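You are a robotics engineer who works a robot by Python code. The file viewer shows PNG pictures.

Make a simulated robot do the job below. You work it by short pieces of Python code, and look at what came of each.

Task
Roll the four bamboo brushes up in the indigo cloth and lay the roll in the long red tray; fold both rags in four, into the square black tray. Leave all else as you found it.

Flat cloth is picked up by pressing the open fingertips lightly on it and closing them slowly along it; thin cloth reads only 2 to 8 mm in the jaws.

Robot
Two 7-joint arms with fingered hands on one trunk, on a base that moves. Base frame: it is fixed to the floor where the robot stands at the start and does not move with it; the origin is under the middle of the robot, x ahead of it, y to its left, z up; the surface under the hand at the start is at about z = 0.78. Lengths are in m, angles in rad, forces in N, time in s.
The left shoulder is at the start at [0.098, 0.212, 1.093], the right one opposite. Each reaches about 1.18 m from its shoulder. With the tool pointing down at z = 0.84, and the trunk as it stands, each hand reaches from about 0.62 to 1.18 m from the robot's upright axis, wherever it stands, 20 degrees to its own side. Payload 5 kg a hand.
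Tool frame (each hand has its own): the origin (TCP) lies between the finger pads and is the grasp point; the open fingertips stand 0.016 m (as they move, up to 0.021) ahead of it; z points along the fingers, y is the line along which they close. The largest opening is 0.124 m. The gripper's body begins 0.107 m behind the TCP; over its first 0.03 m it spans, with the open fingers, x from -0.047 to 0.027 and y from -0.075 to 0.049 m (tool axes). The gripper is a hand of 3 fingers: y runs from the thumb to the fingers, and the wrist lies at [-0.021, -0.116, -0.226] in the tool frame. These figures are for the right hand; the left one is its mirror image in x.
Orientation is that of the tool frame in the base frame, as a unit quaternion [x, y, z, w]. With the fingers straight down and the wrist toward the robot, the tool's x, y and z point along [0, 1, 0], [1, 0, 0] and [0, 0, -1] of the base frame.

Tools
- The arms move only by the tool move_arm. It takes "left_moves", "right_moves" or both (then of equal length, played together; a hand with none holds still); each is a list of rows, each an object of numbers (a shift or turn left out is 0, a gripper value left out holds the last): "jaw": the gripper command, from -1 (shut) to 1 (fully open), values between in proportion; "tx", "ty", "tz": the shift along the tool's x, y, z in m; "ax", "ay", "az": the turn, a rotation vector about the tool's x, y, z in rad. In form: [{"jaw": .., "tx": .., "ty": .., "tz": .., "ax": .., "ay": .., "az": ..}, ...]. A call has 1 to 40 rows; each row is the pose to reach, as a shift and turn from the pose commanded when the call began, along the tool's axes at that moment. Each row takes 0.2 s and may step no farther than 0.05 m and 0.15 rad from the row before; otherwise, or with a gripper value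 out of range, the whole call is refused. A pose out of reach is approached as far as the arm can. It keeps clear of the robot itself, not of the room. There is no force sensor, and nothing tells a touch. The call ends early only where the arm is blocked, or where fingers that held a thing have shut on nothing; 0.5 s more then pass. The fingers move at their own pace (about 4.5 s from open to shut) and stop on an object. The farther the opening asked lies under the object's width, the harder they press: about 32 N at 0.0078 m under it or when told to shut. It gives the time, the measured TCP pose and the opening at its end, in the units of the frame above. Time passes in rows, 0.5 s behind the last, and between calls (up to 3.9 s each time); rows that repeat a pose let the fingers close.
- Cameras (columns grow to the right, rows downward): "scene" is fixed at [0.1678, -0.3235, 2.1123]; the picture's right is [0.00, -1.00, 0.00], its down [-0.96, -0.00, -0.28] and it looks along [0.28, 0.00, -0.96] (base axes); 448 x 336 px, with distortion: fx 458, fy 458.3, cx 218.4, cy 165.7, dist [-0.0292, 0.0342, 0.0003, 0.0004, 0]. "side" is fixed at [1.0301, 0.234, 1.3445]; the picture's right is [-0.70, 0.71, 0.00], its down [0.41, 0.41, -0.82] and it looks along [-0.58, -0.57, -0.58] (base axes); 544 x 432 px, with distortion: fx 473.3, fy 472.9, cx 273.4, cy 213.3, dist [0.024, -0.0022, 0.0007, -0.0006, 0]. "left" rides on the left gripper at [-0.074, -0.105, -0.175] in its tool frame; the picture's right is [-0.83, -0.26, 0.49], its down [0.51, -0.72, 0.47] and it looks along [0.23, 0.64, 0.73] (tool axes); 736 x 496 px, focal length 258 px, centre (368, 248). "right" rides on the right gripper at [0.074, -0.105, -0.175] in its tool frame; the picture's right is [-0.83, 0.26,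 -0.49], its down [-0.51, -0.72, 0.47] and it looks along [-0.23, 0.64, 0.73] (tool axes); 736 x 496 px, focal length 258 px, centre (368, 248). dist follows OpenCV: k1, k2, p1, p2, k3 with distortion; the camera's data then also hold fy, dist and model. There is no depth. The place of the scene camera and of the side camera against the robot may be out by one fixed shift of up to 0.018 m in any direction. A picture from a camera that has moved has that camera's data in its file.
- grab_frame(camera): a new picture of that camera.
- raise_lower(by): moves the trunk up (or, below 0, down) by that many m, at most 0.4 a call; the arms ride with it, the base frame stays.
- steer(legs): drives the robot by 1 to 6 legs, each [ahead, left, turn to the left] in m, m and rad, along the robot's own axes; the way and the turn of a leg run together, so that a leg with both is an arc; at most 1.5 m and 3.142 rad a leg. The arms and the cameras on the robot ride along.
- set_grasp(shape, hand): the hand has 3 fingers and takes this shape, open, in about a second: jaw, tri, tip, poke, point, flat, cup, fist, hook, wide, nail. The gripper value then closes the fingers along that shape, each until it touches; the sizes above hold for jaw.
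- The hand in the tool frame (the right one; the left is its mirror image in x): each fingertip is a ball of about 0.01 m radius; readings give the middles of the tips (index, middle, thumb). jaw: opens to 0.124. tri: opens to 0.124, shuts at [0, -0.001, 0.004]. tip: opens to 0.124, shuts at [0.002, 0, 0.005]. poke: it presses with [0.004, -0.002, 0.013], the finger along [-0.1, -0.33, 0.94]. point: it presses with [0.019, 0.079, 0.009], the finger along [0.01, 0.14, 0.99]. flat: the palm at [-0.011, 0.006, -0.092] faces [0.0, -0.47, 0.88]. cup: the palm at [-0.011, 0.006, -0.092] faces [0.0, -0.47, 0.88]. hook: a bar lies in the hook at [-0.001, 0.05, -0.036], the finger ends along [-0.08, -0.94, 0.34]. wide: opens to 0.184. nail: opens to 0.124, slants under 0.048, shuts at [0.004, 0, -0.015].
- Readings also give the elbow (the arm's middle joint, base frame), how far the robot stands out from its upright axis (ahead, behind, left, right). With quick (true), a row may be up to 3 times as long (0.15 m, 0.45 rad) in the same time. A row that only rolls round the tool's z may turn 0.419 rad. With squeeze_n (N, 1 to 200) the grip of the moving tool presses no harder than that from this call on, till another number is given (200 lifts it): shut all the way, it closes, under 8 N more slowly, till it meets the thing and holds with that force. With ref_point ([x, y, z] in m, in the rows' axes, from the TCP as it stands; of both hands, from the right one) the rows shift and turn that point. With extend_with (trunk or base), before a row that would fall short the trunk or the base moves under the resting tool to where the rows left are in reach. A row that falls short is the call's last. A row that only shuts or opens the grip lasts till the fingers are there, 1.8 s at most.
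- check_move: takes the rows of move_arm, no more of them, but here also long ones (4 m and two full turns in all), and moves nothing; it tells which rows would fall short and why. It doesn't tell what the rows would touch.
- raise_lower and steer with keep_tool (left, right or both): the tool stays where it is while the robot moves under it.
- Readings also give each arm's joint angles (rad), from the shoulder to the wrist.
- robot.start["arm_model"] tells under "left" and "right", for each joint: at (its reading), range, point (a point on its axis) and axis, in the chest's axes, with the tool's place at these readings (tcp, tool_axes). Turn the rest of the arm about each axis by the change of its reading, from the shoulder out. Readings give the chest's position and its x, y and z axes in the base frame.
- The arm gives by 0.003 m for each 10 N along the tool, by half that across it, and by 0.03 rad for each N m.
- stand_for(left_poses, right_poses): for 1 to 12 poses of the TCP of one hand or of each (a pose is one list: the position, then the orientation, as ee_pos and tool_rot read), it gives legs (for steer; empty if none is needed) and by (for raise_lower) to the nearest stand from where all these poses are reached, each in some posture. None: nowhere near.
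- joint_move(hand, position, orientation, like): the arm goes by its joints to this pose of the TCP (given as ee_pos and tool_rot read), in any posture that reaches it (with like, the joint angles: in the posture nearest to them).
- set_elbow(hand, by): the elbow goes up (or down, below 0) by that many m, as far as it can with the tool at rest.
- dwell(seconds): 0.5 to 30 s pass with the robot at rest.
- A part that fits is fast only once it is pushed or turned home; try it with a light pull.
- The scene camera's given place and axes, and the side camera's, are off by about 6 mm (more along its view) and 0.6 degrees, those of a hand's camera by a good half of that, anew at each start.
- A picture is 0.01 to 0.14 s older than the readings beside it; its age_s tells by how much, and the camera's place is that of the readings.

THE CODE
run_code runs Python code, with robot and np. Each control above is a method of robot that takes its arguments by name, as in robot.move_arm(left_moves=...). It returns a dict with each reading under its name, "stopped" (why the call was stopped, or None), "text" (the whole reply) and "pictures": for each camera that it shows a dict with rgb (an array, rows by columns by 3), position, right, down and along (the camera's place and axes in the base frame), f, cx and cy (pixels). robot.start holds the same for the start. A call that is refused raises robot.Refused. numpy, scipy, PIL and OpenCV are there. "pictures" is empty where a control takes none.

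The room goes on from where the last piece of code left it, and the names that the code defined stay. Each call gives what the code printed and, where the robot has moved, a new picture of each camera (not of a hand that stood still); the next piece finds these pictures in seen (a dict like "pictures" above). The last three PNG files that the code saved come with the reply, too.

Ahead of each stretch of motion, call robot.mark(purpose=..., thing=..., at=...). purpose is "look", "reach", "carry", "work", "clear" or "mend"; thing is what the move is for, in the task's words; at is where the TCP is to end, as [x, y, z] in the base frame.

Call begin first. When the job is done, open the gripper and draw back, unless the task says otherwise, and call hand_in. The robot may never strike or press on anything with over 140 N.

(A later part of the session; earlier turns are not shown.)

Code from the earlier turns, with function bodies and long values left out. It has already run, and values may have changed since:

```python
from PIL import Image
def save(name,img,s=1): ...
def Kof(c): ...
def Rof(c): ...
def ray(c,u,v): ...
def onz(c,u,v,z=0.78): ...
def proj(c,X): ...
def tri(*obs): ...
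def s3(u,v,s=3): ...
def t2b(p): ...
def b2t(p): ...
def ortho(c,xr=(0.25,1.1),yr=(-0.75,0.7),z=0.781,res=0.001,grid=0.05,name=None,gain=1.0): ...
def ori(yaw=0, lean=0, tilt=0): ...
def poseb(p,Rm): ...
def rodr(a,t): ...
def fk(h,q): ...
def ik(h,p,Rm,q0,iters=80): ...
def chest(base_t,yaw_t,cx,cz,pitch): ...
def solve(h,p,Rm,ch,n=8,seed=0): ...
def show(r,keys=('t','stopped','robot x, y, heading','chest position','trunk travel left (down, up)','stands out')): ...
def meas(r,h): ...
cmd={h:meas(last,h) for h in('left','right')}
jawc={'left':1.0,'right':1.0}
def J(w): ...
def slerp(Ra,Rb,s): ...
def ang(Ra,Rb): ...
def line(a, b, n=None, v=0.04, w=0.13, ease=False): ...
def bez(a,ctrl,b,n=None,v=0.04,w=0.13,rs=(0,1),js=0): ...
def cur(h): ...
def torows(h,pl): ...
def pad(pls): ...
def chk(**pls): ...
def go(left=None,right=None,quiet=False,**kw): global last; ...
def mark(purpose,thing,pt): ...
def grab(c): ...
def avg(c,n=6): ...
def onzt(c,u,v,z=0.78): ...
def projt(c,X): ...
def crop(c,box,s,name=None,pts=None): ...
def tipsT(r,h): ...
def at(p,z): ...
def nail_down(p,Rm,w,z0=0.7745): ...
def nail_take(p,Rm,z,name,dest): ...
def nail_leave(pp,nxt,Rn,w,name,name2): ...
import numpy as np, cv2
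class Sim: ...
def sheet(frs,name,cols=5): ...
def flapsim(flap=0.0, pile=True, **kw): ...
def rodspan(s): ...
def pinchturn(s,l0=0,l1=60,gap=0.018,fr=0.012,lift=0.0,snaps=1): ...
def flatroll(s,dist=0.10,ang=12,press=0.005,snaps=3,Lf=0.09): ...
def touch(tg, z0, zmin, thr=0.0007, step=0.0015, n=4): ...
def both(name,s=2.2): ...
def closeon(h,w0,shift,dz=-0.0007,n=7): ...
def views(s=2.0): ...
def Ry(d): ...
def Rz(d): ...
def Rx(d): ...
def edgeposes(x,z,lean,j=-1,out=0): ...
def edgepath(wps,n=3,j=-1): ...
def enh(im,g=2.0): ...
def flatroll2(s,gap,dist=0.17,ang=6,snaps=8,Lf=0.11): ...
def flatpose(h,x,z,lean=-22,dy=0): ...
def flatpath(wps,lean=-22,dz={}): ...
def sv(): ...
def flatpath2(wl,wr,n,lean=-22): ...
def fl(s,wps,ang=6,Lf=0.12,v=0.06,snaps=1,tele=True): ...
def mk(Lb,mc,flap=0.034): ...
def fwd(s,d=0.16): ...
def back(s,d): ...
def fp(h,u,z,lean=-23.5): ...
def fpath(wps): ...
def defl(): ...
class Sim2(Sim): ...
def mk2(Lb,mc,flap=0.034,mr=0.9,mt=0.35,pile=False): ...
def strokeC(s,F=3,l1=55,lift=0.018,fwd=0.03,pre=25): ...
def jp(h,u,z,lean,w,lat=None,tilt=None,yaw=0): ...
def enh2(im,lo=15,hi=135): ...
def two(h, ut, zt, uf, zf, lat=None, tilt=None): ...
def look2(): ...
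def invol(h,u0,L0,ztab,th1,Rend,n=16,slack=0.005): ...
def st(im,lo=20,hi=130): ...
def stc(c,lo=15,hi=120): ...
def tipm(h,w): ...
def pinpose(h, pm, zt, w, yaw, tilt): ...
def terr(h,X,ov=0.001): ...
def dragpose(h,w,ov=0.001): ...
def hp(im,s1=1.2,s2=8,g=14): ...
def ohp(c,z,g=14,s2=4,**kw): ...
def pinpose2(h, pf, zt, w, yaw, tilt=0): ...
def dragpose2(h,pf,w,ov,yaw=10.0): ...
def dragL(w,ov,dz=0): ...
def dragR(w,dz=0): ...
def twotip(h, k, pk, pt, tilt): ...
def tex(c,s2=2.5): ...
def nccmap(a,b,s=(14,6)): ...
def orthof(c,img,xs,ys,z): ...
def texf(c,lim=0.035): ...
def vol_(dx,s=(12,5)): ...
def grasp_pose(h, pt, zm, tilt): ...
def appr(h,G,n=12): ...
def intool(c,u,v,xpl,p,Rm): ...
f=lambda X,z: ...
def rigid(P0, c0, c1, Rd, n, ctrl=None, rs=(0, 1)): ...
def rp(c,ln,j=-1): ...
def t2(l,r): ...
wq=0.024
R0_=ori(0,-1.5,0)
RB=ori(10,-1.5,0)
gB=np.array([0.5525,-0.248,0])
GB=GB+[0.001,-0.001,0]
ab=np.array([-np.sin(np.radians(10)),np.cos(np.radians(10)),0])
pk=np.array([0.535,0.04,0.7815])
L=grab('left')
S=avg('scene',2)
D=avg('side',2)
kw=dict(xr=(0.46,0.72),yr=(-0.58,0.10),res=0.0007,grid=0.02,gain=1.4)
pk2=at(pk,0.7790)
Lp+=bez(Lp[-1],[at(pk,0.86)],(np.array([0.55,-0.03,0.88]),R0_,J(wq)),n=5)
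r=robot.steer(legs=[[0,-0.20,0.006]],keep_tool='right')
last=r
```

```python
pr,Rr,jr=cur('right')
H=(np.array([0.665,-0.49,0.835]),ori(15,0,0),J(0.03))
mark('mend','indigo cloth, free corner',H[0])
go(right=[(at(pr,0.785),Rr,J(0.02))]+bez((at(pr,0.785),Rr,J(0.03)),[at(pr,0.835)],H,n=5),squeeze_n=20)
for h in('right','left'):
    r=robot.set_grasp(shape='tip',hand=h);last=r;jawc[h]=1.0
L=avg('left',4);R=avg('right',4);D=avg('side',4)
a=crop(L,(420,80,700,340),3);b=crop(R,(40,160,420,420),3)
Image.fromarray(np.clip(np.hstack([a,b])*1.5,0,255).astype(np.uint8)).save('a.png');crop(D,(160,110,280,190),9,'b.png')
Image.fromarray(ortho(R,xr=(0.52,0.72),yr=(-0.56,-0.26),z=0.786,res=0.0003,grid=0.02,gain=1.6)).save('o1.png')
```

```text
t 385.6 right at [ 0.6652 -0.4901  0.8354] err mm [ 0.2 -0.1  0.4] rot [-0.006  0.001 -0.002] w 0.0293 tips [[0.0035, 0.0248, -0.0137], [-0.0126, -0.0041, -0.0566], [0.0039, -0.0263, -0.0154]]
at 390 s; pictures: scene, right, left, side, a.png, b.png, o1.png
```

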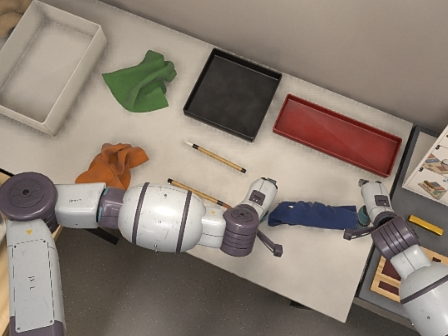

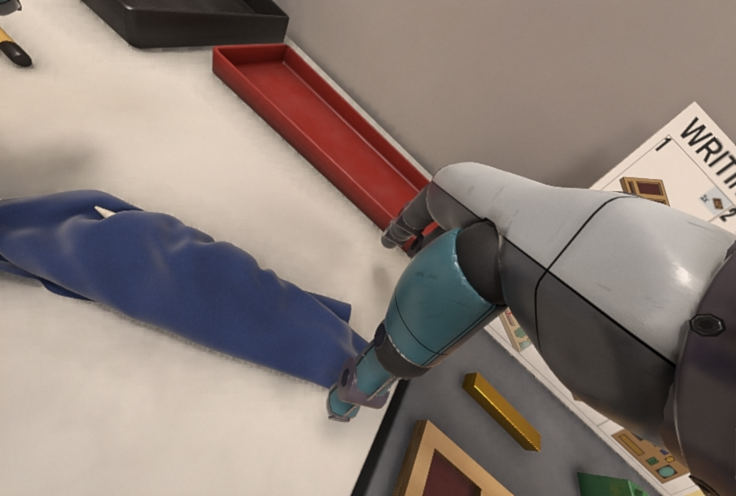

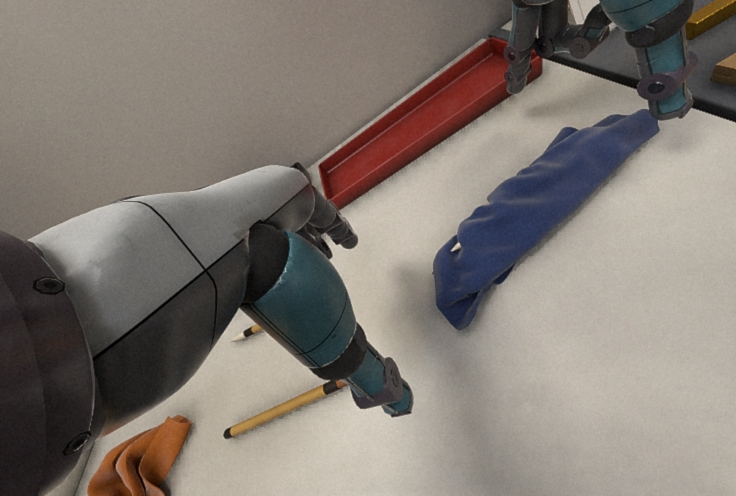

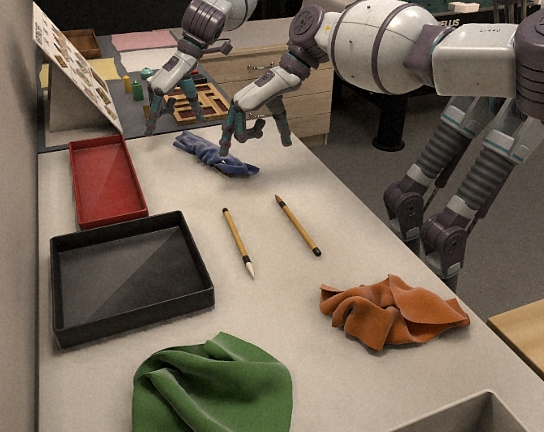

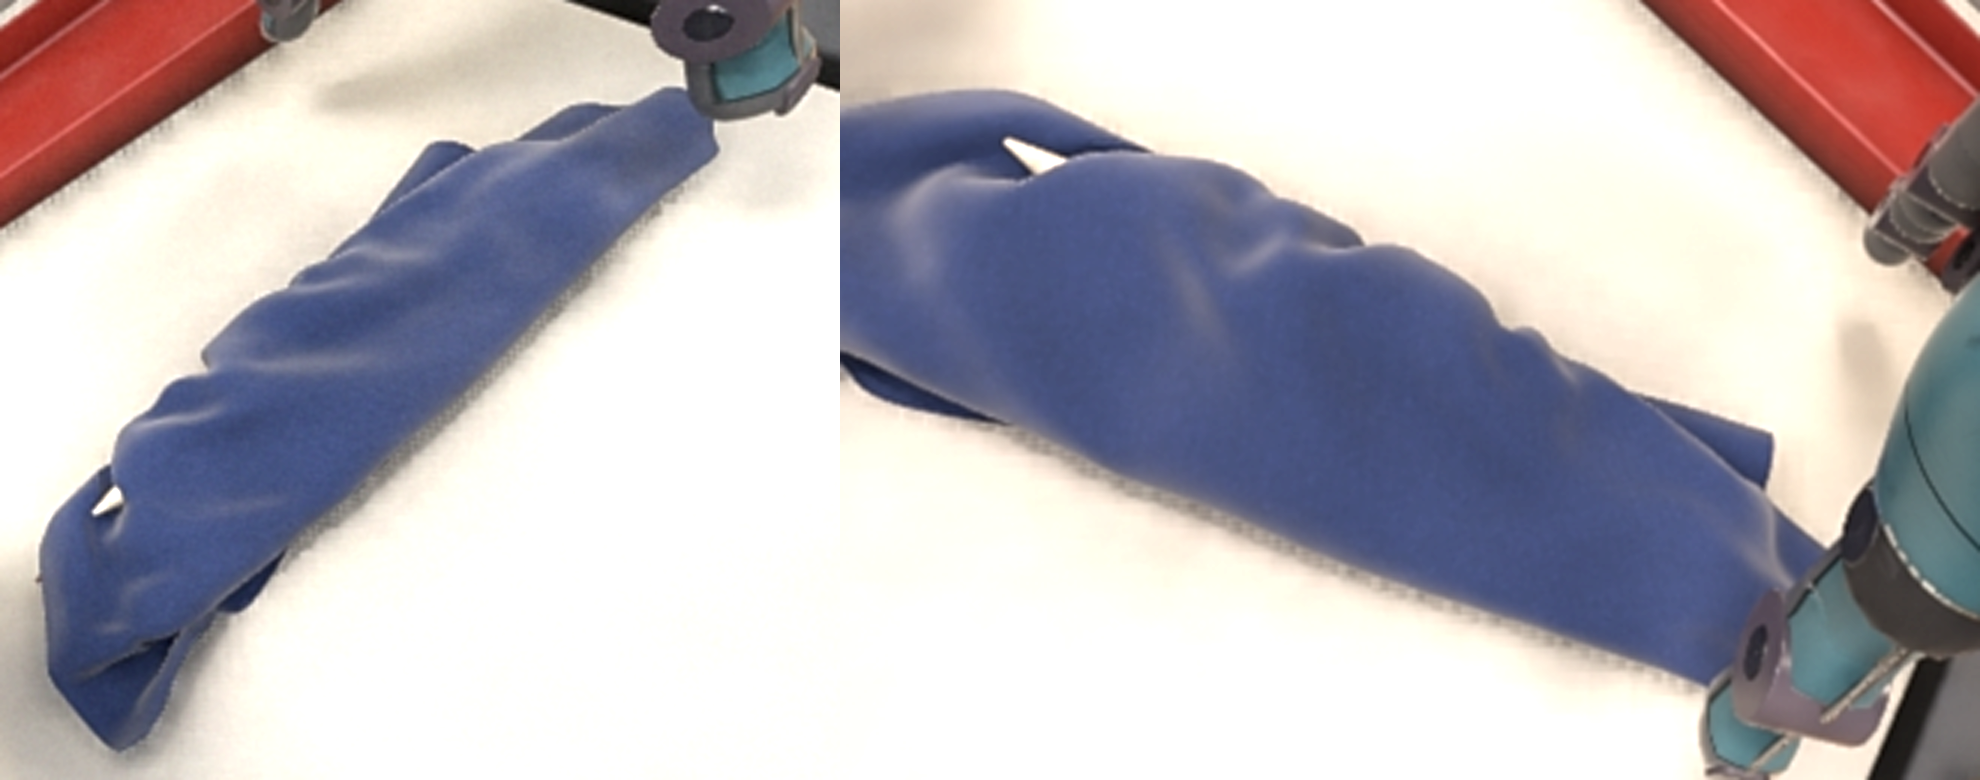

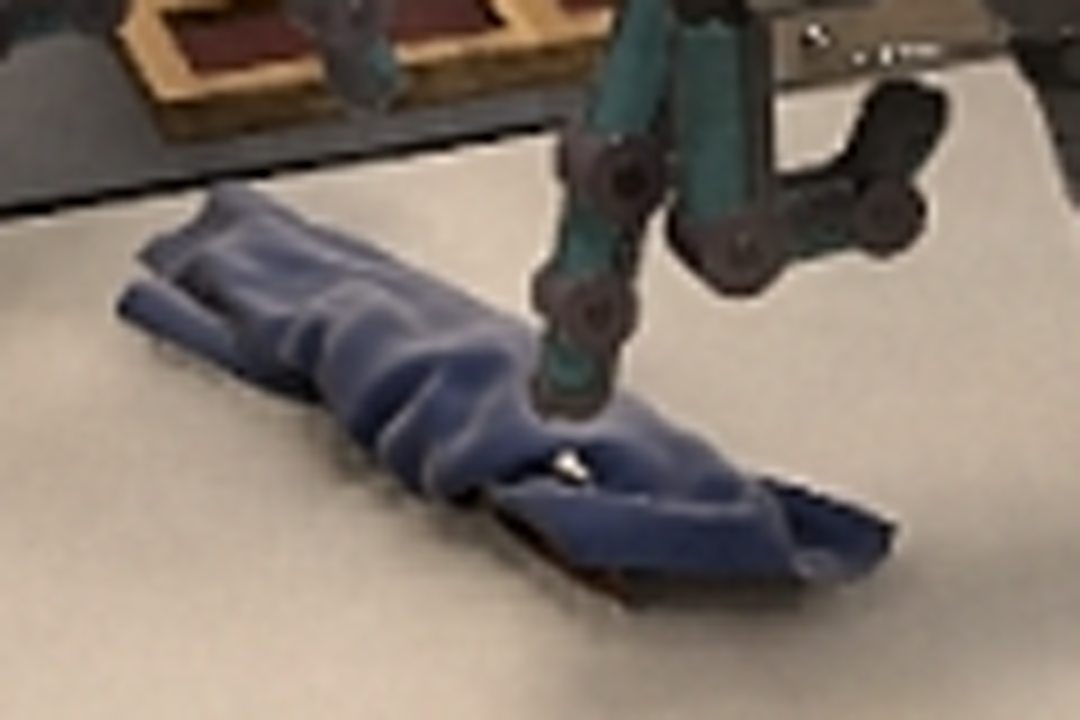

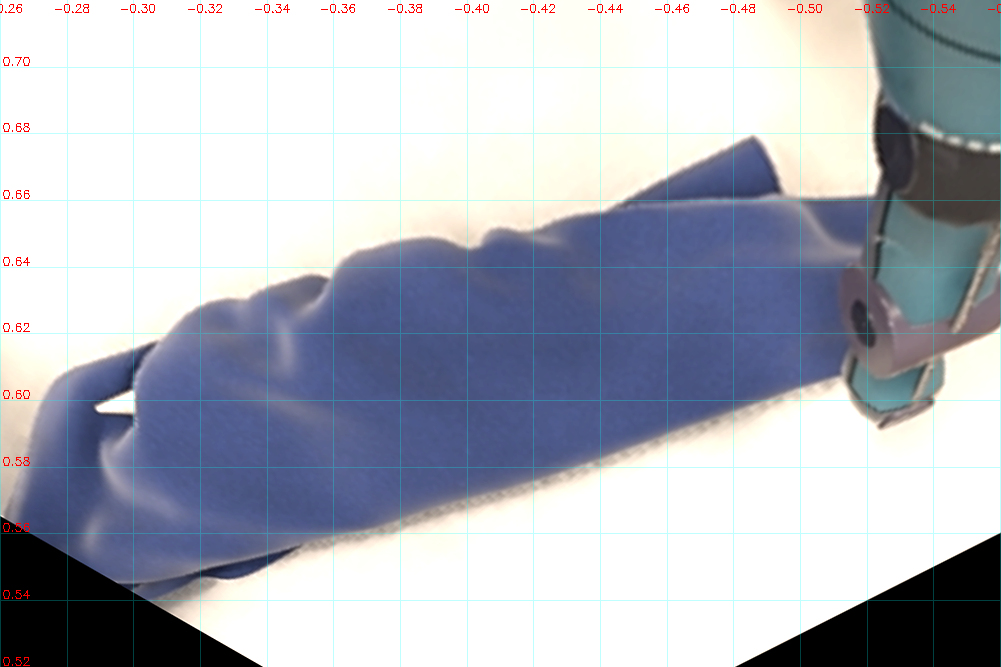

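```python
def tipt(h,w): return np.array([[0,0.0095+w/2,0.0047],[0,-0.0113-w/2,0.0038]])
def tpose(pt,yaw,w,z,tilt=0,lean=-0.5,anchor=1):
    # 'tip' shape: pose with tip `anchor` (1 thumb, 0 index) over xy pt, TCP height z
    Rm=ori(yaw,lean,tilt);o=Rm@tipt('',w)[anchor];return (np.array([pt[0]-o[0],pt[1]-o[1],z]),Rm,J(w) if w>0 else -1)
th=(0.655,-0.480);w0=0.028
G=tpose(th,25,w0,0.7945)
mark('mend','indigo cloth, free corner',G[0])
H=(at(G[0],0.822)+[0.004,0,0],G[1],G[2])
Rp=line(cur('right'),H,n=15,ease=True)+line(H,G,n=6,ease=True)
Rp+=[tpose(th,25,w,0.7945) for w in np.linspace(w0,0.013,6)[1:]]+[tpose(th,25,w,0.7945)[:2]+(-1,) for w in(0.008,0.004,0.0)]
Rp+=[Rp[-1]]
go(right=Rp,squeeze_n=15)
L=avg('left',2);R=avg('right',2);D=avg('side',2)
a=crop(L,(480,60,700,260),3.5);b=crop(R,(260,200,480,400),3.5)
Image.fromarray(np.clip(np.hstack([a,b])*1.5,0,255).astype(np.uint8)).save('a.png');crop(D,(140,100,260,190),9,'b.png')
```

```text
t 396.7 right at [ 0.6651 -0.4746  0.7972] err mm [-0.1  0.7  2.7] rot [ 0.001  0.002 -0.006] w 0.0 tips [[0.0042, 0.0067, 0.0052], [-0.0126, -0.0041, -0.0566], [-0.0004, -0.0102, 0.0056]]
at 398 s; pictures: scene, right, side, a.png, b.png
```

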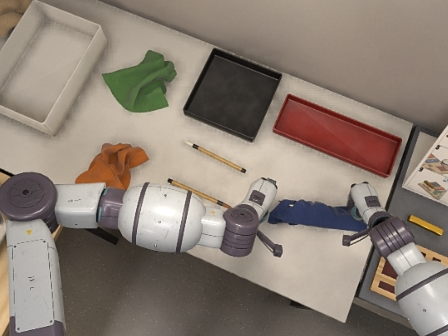

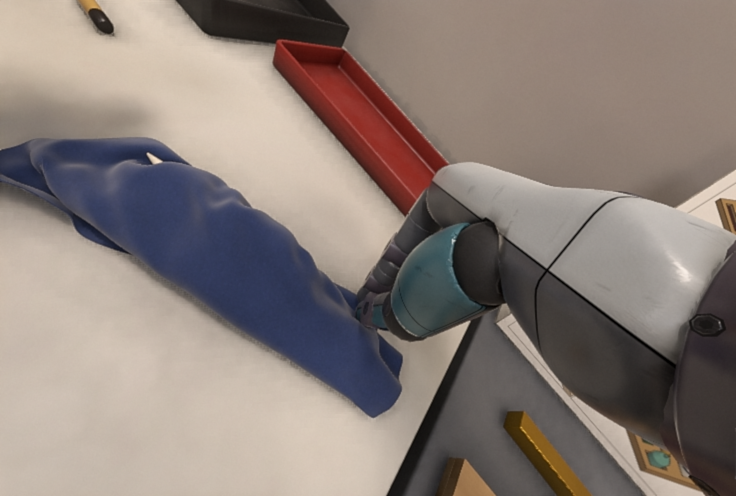

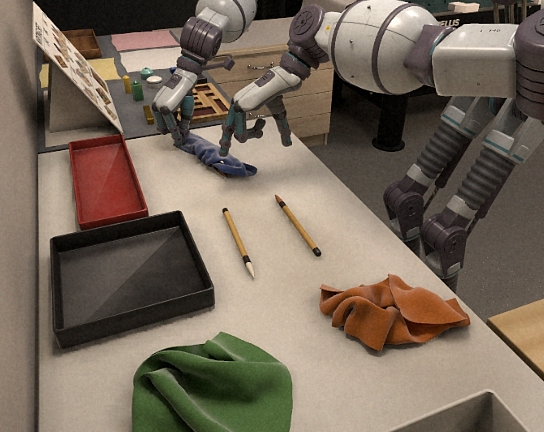

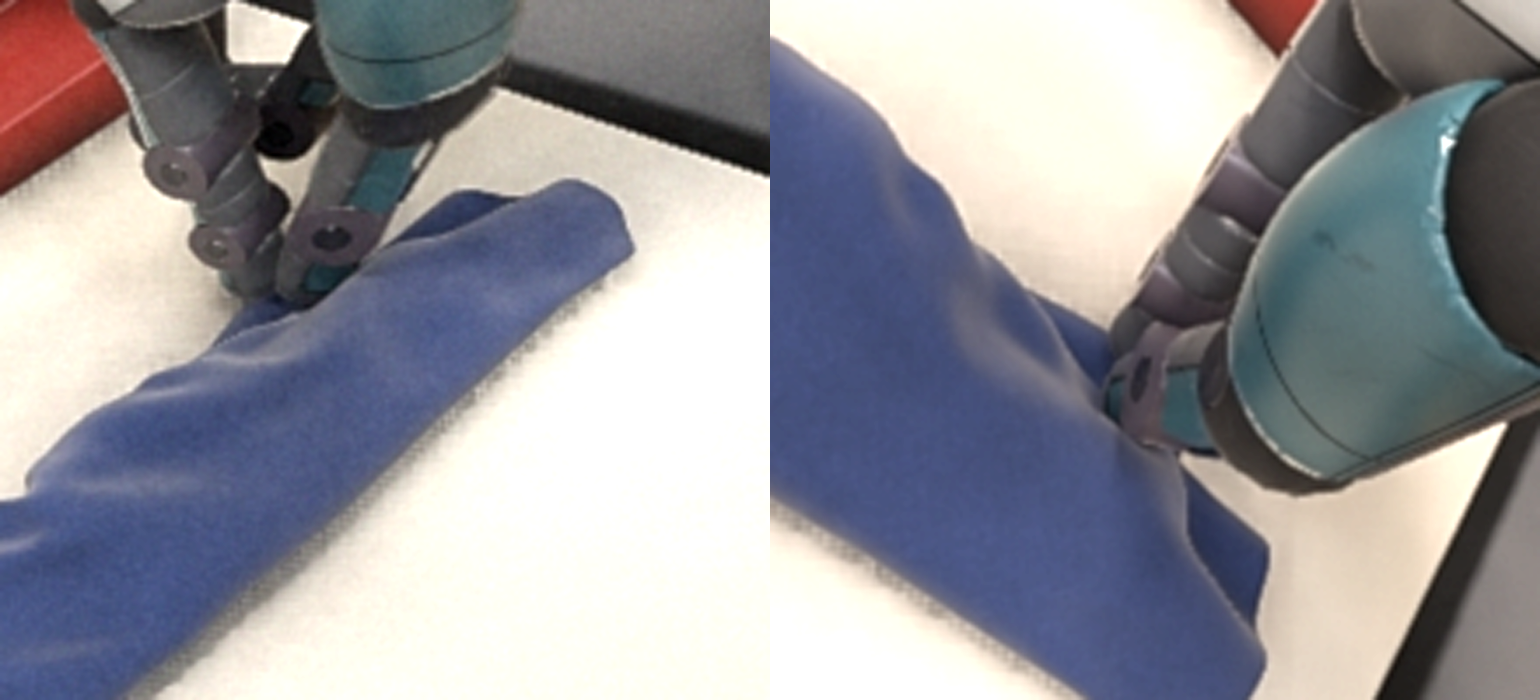

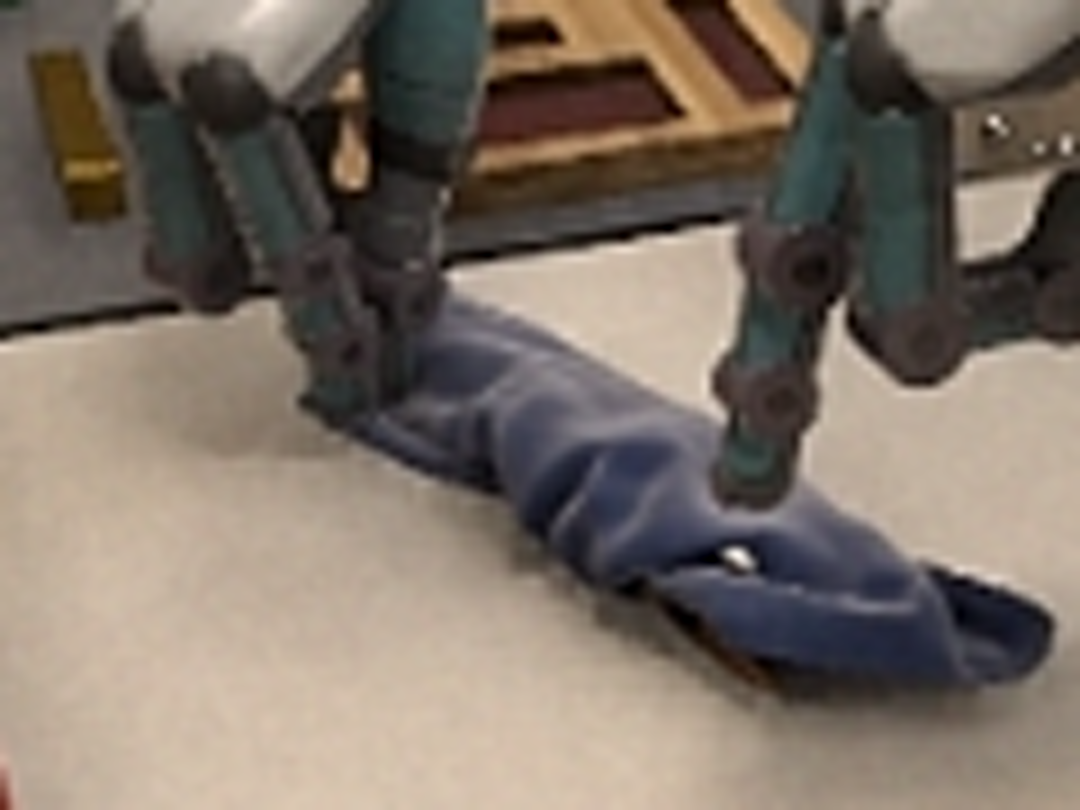

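```python
print(cur('right'),cur('left'),jawc)
print(seen.keys())
```

```text
(array([ 0.6652, -0.4752,  0.7945]), array([[-0.4226,  0.9063,  0.0079],
       [ 0.9063,  0.4226,  0.0037],
       [ 0.    ,  0.0087, -1.    ]]), -1) (array([ 0.5486, -0.226 ,  0.8805]), array([[-0.0116,  0.9995,  0.0299],
       [ 0.9999,  0.0115,  0.0021],
       [ 0.0018,  0.0299, -0.9996]]), 1.0) {'left': 1.0, 'right': -1}
dict_keys(['scene', 'right', 'left', 'side'])
at 398 s; pictures: none, as the robot has not moved
```

```python
from PIL import Image
for c in ['side','right','left']:
    Image.fromarray(seen[c]['rgb']).resize((seen[c]['rgb'].shape[1]*2,seen[c]['rgb'].shape[0]*2),Image.LANCZOS).save(f'/tmp/v_{c}.png')
```

```text
at 398 s; pictures: v_side.png, v_right.png, v_left.png
```

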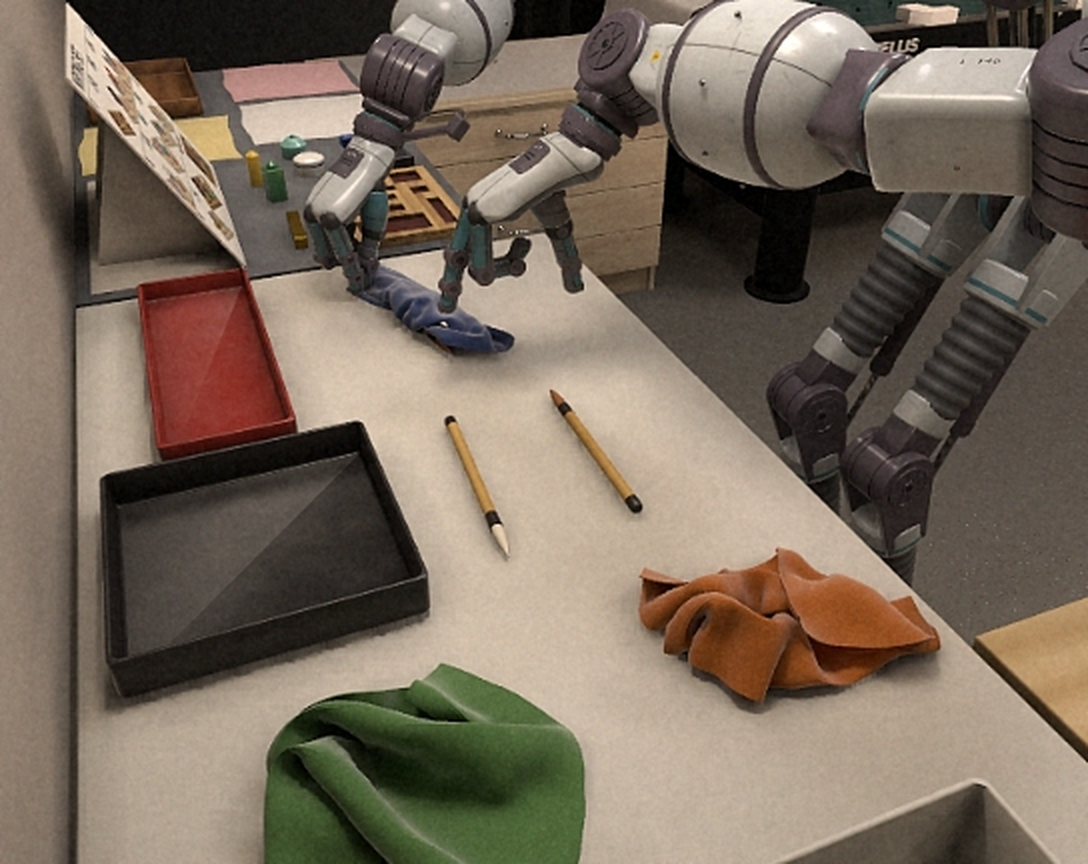

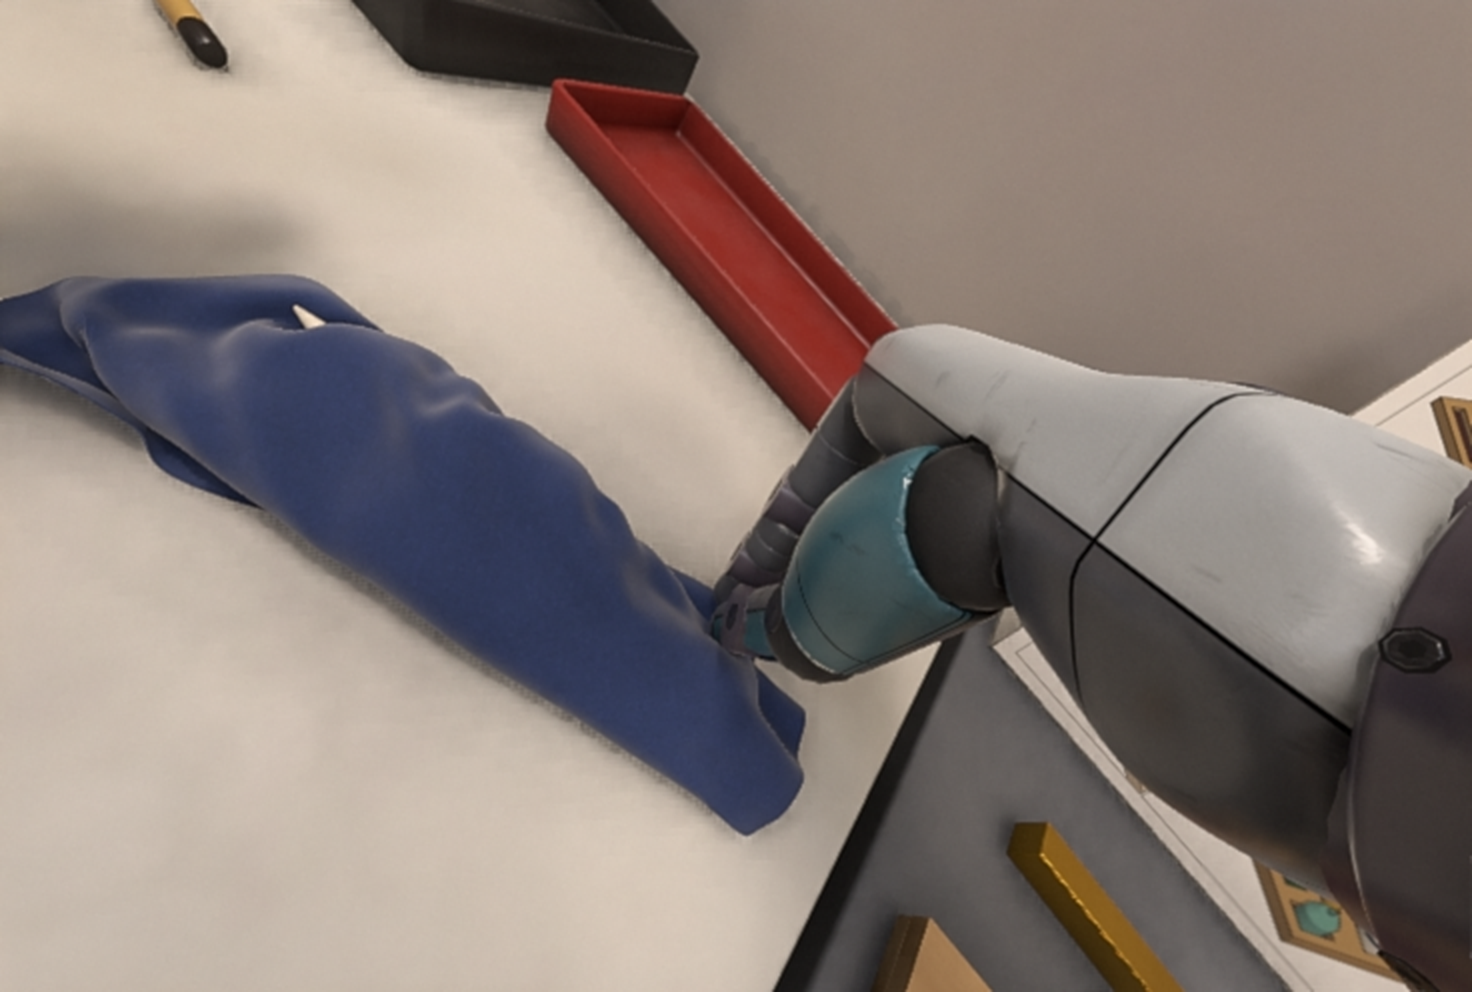

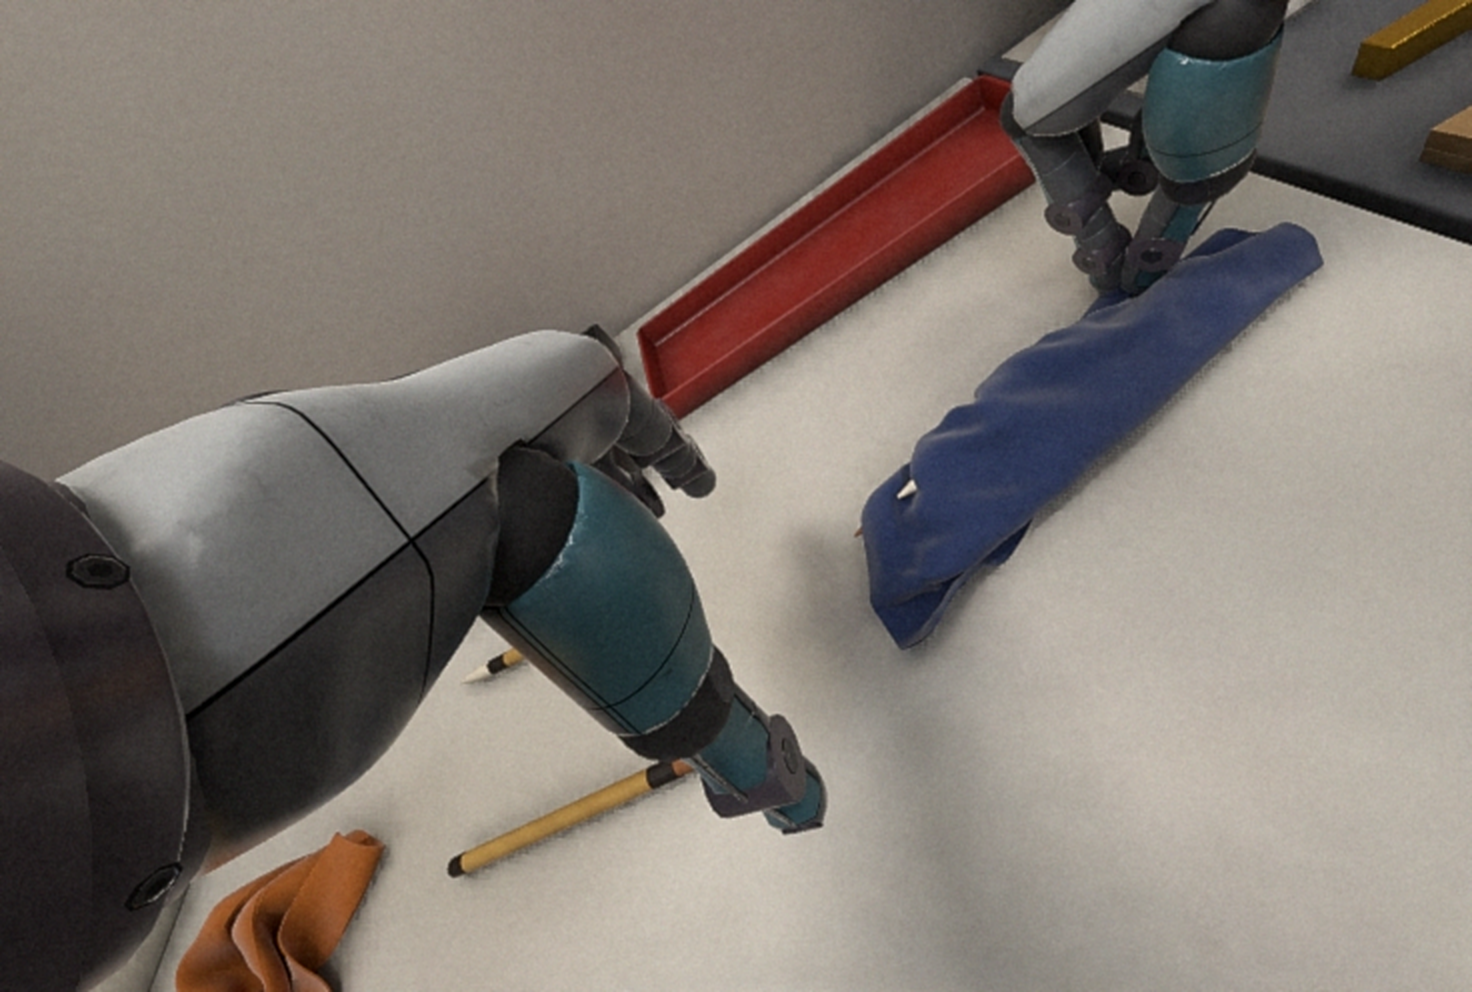

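```python
p,Rm,j=cur('right')
tg=(p+[0.002,0,0.022],Rm,-1)
mark('mend','indigo cloth',tg[0])
r=go(right=line(cur('right'),tg,n=4,ease=True))
L=grab('left');S=grab('side');Rr=grab('right')
crop(L,(440,60,700,260),4,'/tmp/a.png');crop(S,(140,100,290,200),7,'/tmp/b.png');crop(Rr,(280,230,460,420),5,'/tmp/c.png')
```

```text
t 399.5 right at [ 0.6672 -0.4745  0.8168] err mm [-0.1  0.7  0.3] rot [ 0.002  0.001 -0.004] w 0.0 tips [[0.0045, 0.0044, 0.0055], [-0.0133, -0.0027, -0.071], [-0.0013, -0.0098, 0.0045]]
at 400 s; pictures: scene, right, side, a.png, b.png, c.png
```

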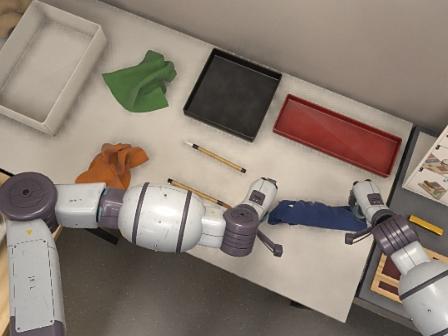

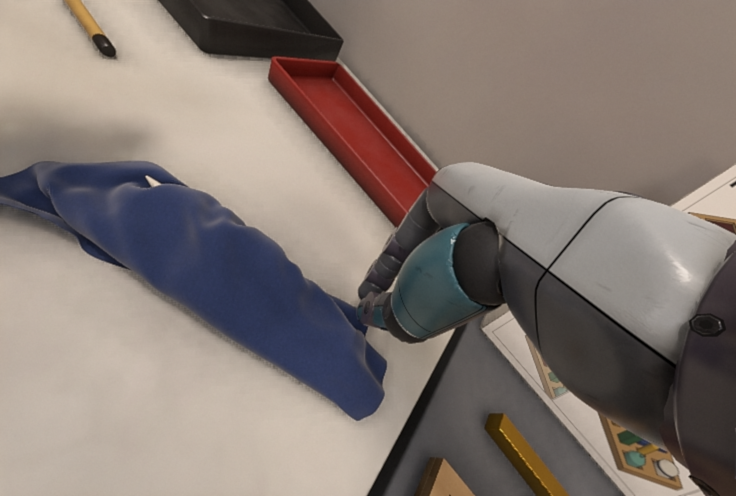

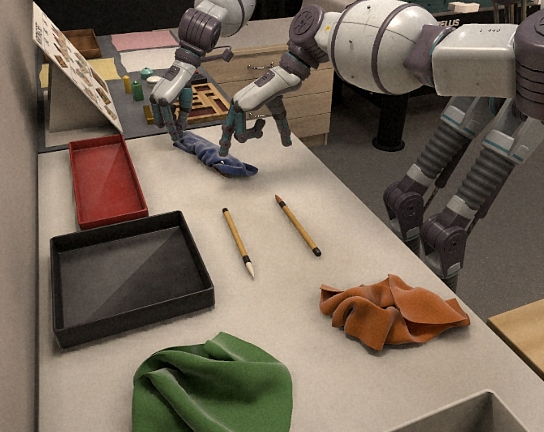

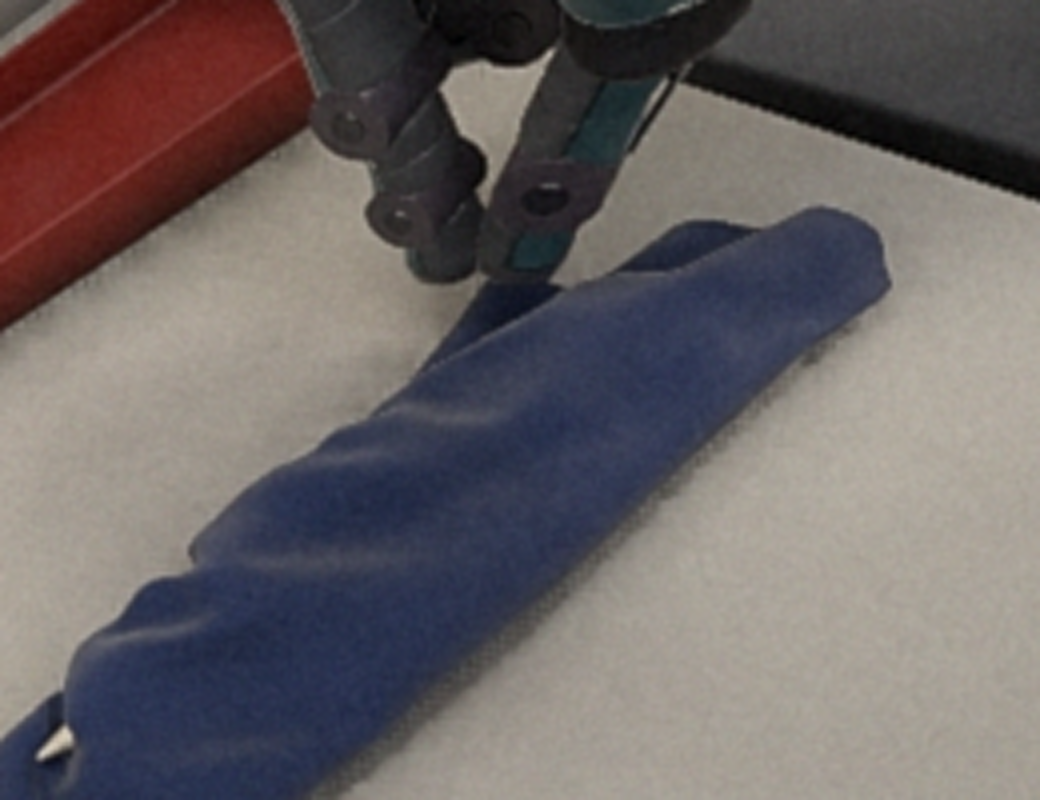

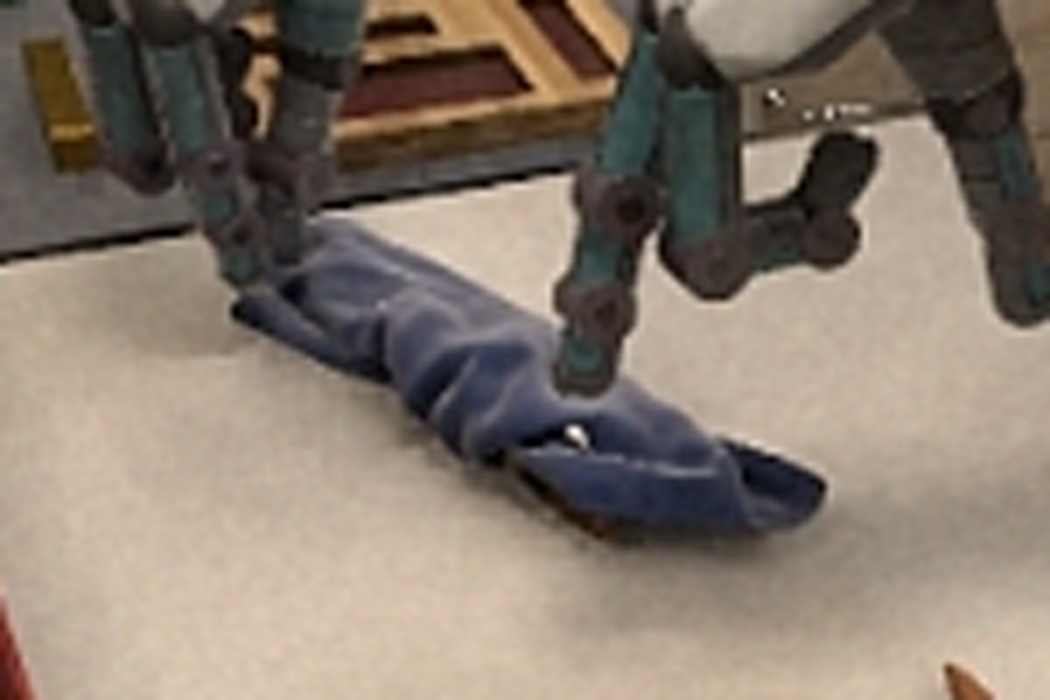

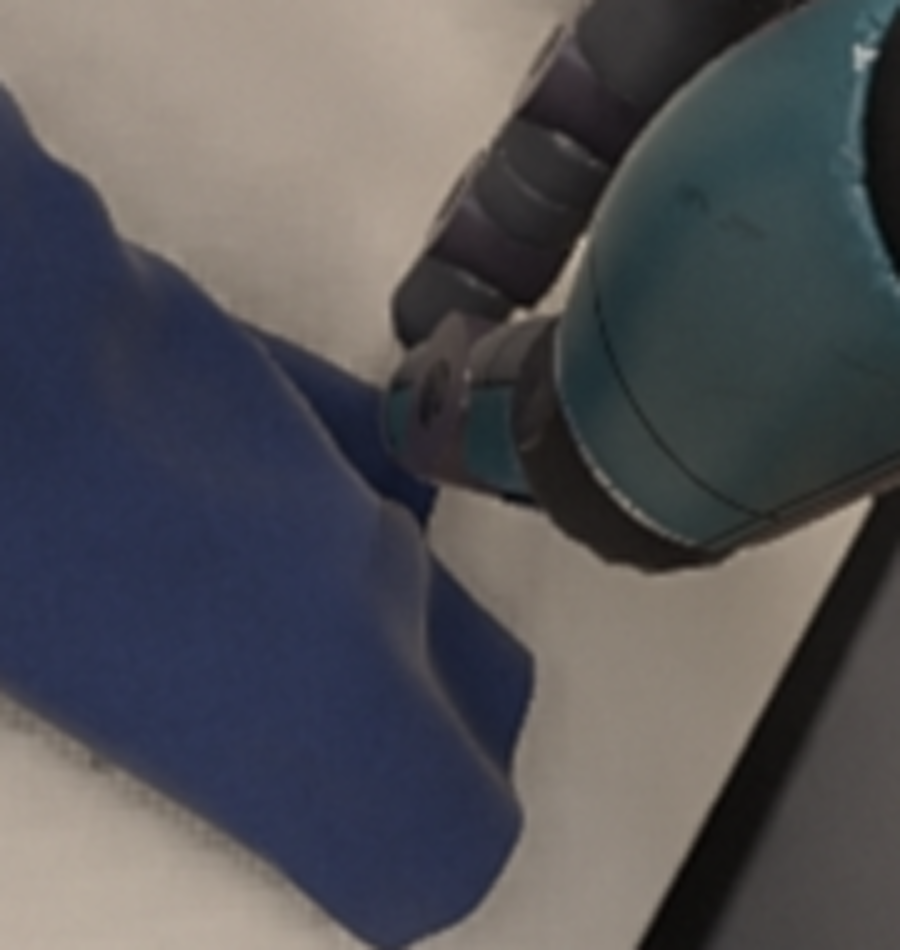

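```python
L=avg('left',8);S=avg('side',8);Rr=avg('right',8);C=avg('scene',8)
crop(stc(L,15,130),(410,210,550,340),7,'/tmp/a.png');crop(stc(S,15,170),(190,135,275,190),12,'/tmp/b.png');crop(stc(Rr,15,130),(0,140,200,290),5,'/tmp/c.png')
```

```text
at 408 s; pictures: a.png, b.png, c.png
```

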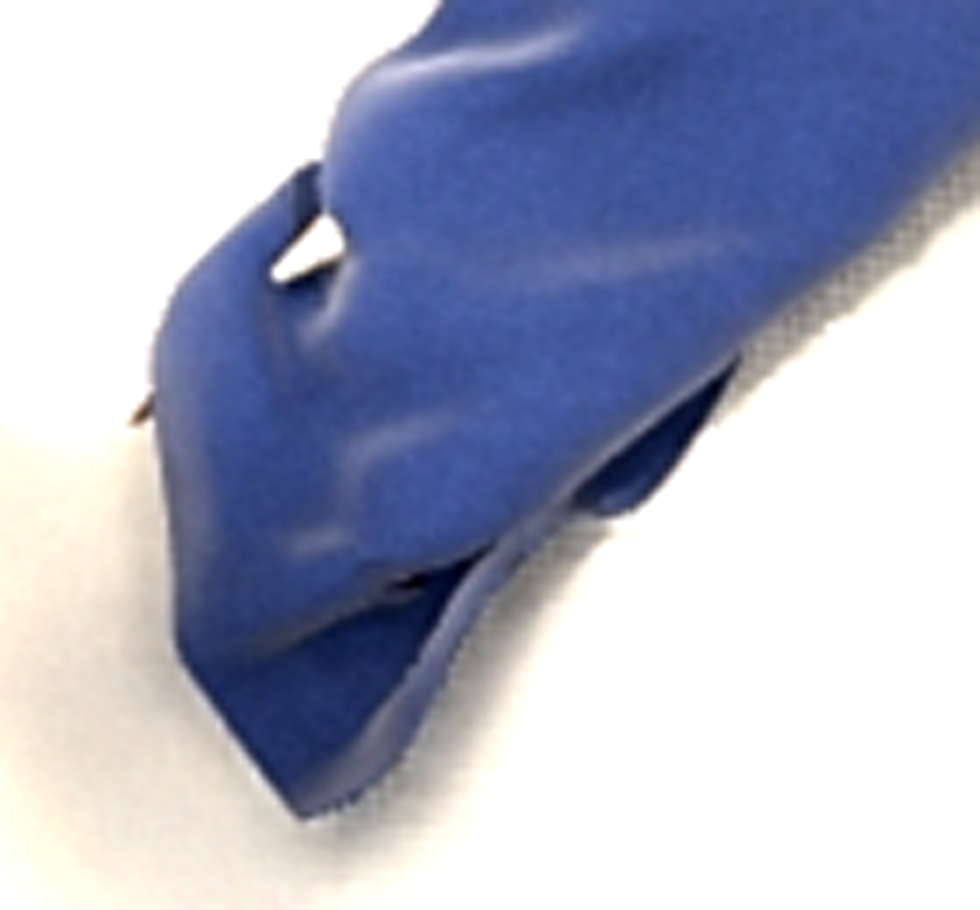

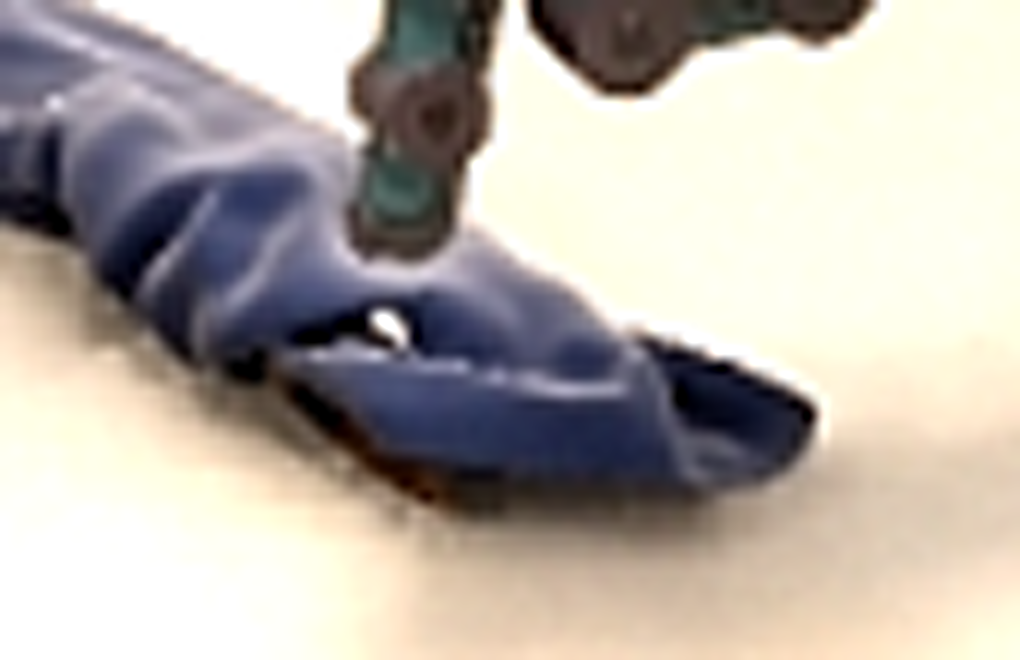

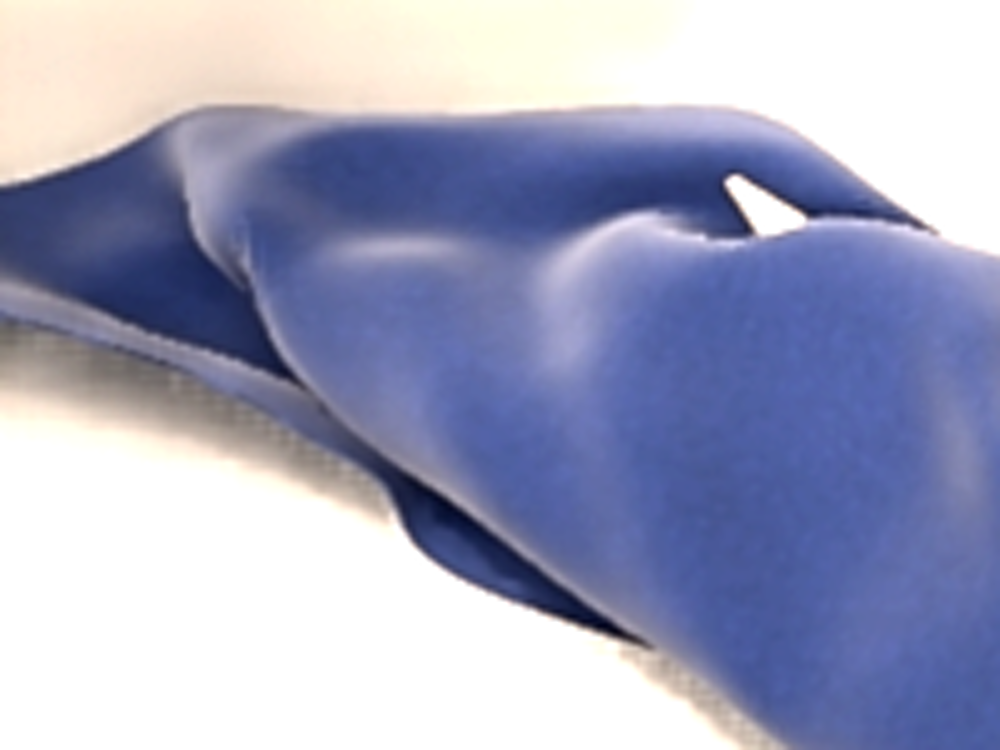

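```python
def T3(*o):
    X,res=tri(*o);return b2t(X).round(4),res
print('corner',T3((L,452.4,326.4),(S,257.8,168.7)), onzt(L,452.4,326.4,0.80))
print('foldpt',T3((L,434.9,302.4),(S,247.8,175.3)),T3((L,434.9,302.4),(Rr,37.5,162)))
print('white tip',T3((L,448.5,248.5),(Rr,146,175.2)),T3((L,448.5,248.5),(S,223.3,163.5)))
print('wall end',T3((L,479.5,287.5),(Rr,59,216)),T3((L,479.5,287.5),(S,243,162.5)))
print('brown tip',T3((L,428.2,270),(S,226.5,176.7)))
a=ortho(stc(C,10,200),xr=(0.48,0.72),yr=(-0.58,-0.22),z=0.795,res=0.0004,grid=0.02,name='/tmp/a.png')
b=ortho(stc(L,15,140),xr=(0.48,0.72),yr=(-0.58,-0.22),z=0.797,res=0.0004,grid=0.02,name='/tmp/b.png')
c=ortho(stc(Rr,15,140),xr=(0.48,0.72),yr=(-0.58,-0.22),z=0.795,res=0.0004,grid=0.02,name='/tmp/c.png')
```

```text
corner (array([ 0.5293, -0.2709,  0.7968]), [0.0001, 0.0001]) [ 0.5283 -0.2713  0.8   ]
foldpt (array([ 0.5593, -0.2637,  0.7907]), [0.0028, 0.0028]) (array([ 0.5563, -0.267 ,  0.7977]), [0.0024, 0.0024])
white tip (array([ 0.5959, -0.3064,  0.8136]), [0.0021, 0.0021]) (array([ 0.6016, -0.3056,  0.8077]), [0.0006, 0.0006])
wall end (array([ 0.5482, -0.312 ,  0.8018]), [0.0017, 0.0017]) (array([ 0.5519, -0.3114,  0.7969]), [0.0003, 0.0003])
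brown tip (array([ 0.6032, -0.2744,  0.7891]), [0.001, 0.001])
at 408 s; pictures: a.png, b.png, c.png
```

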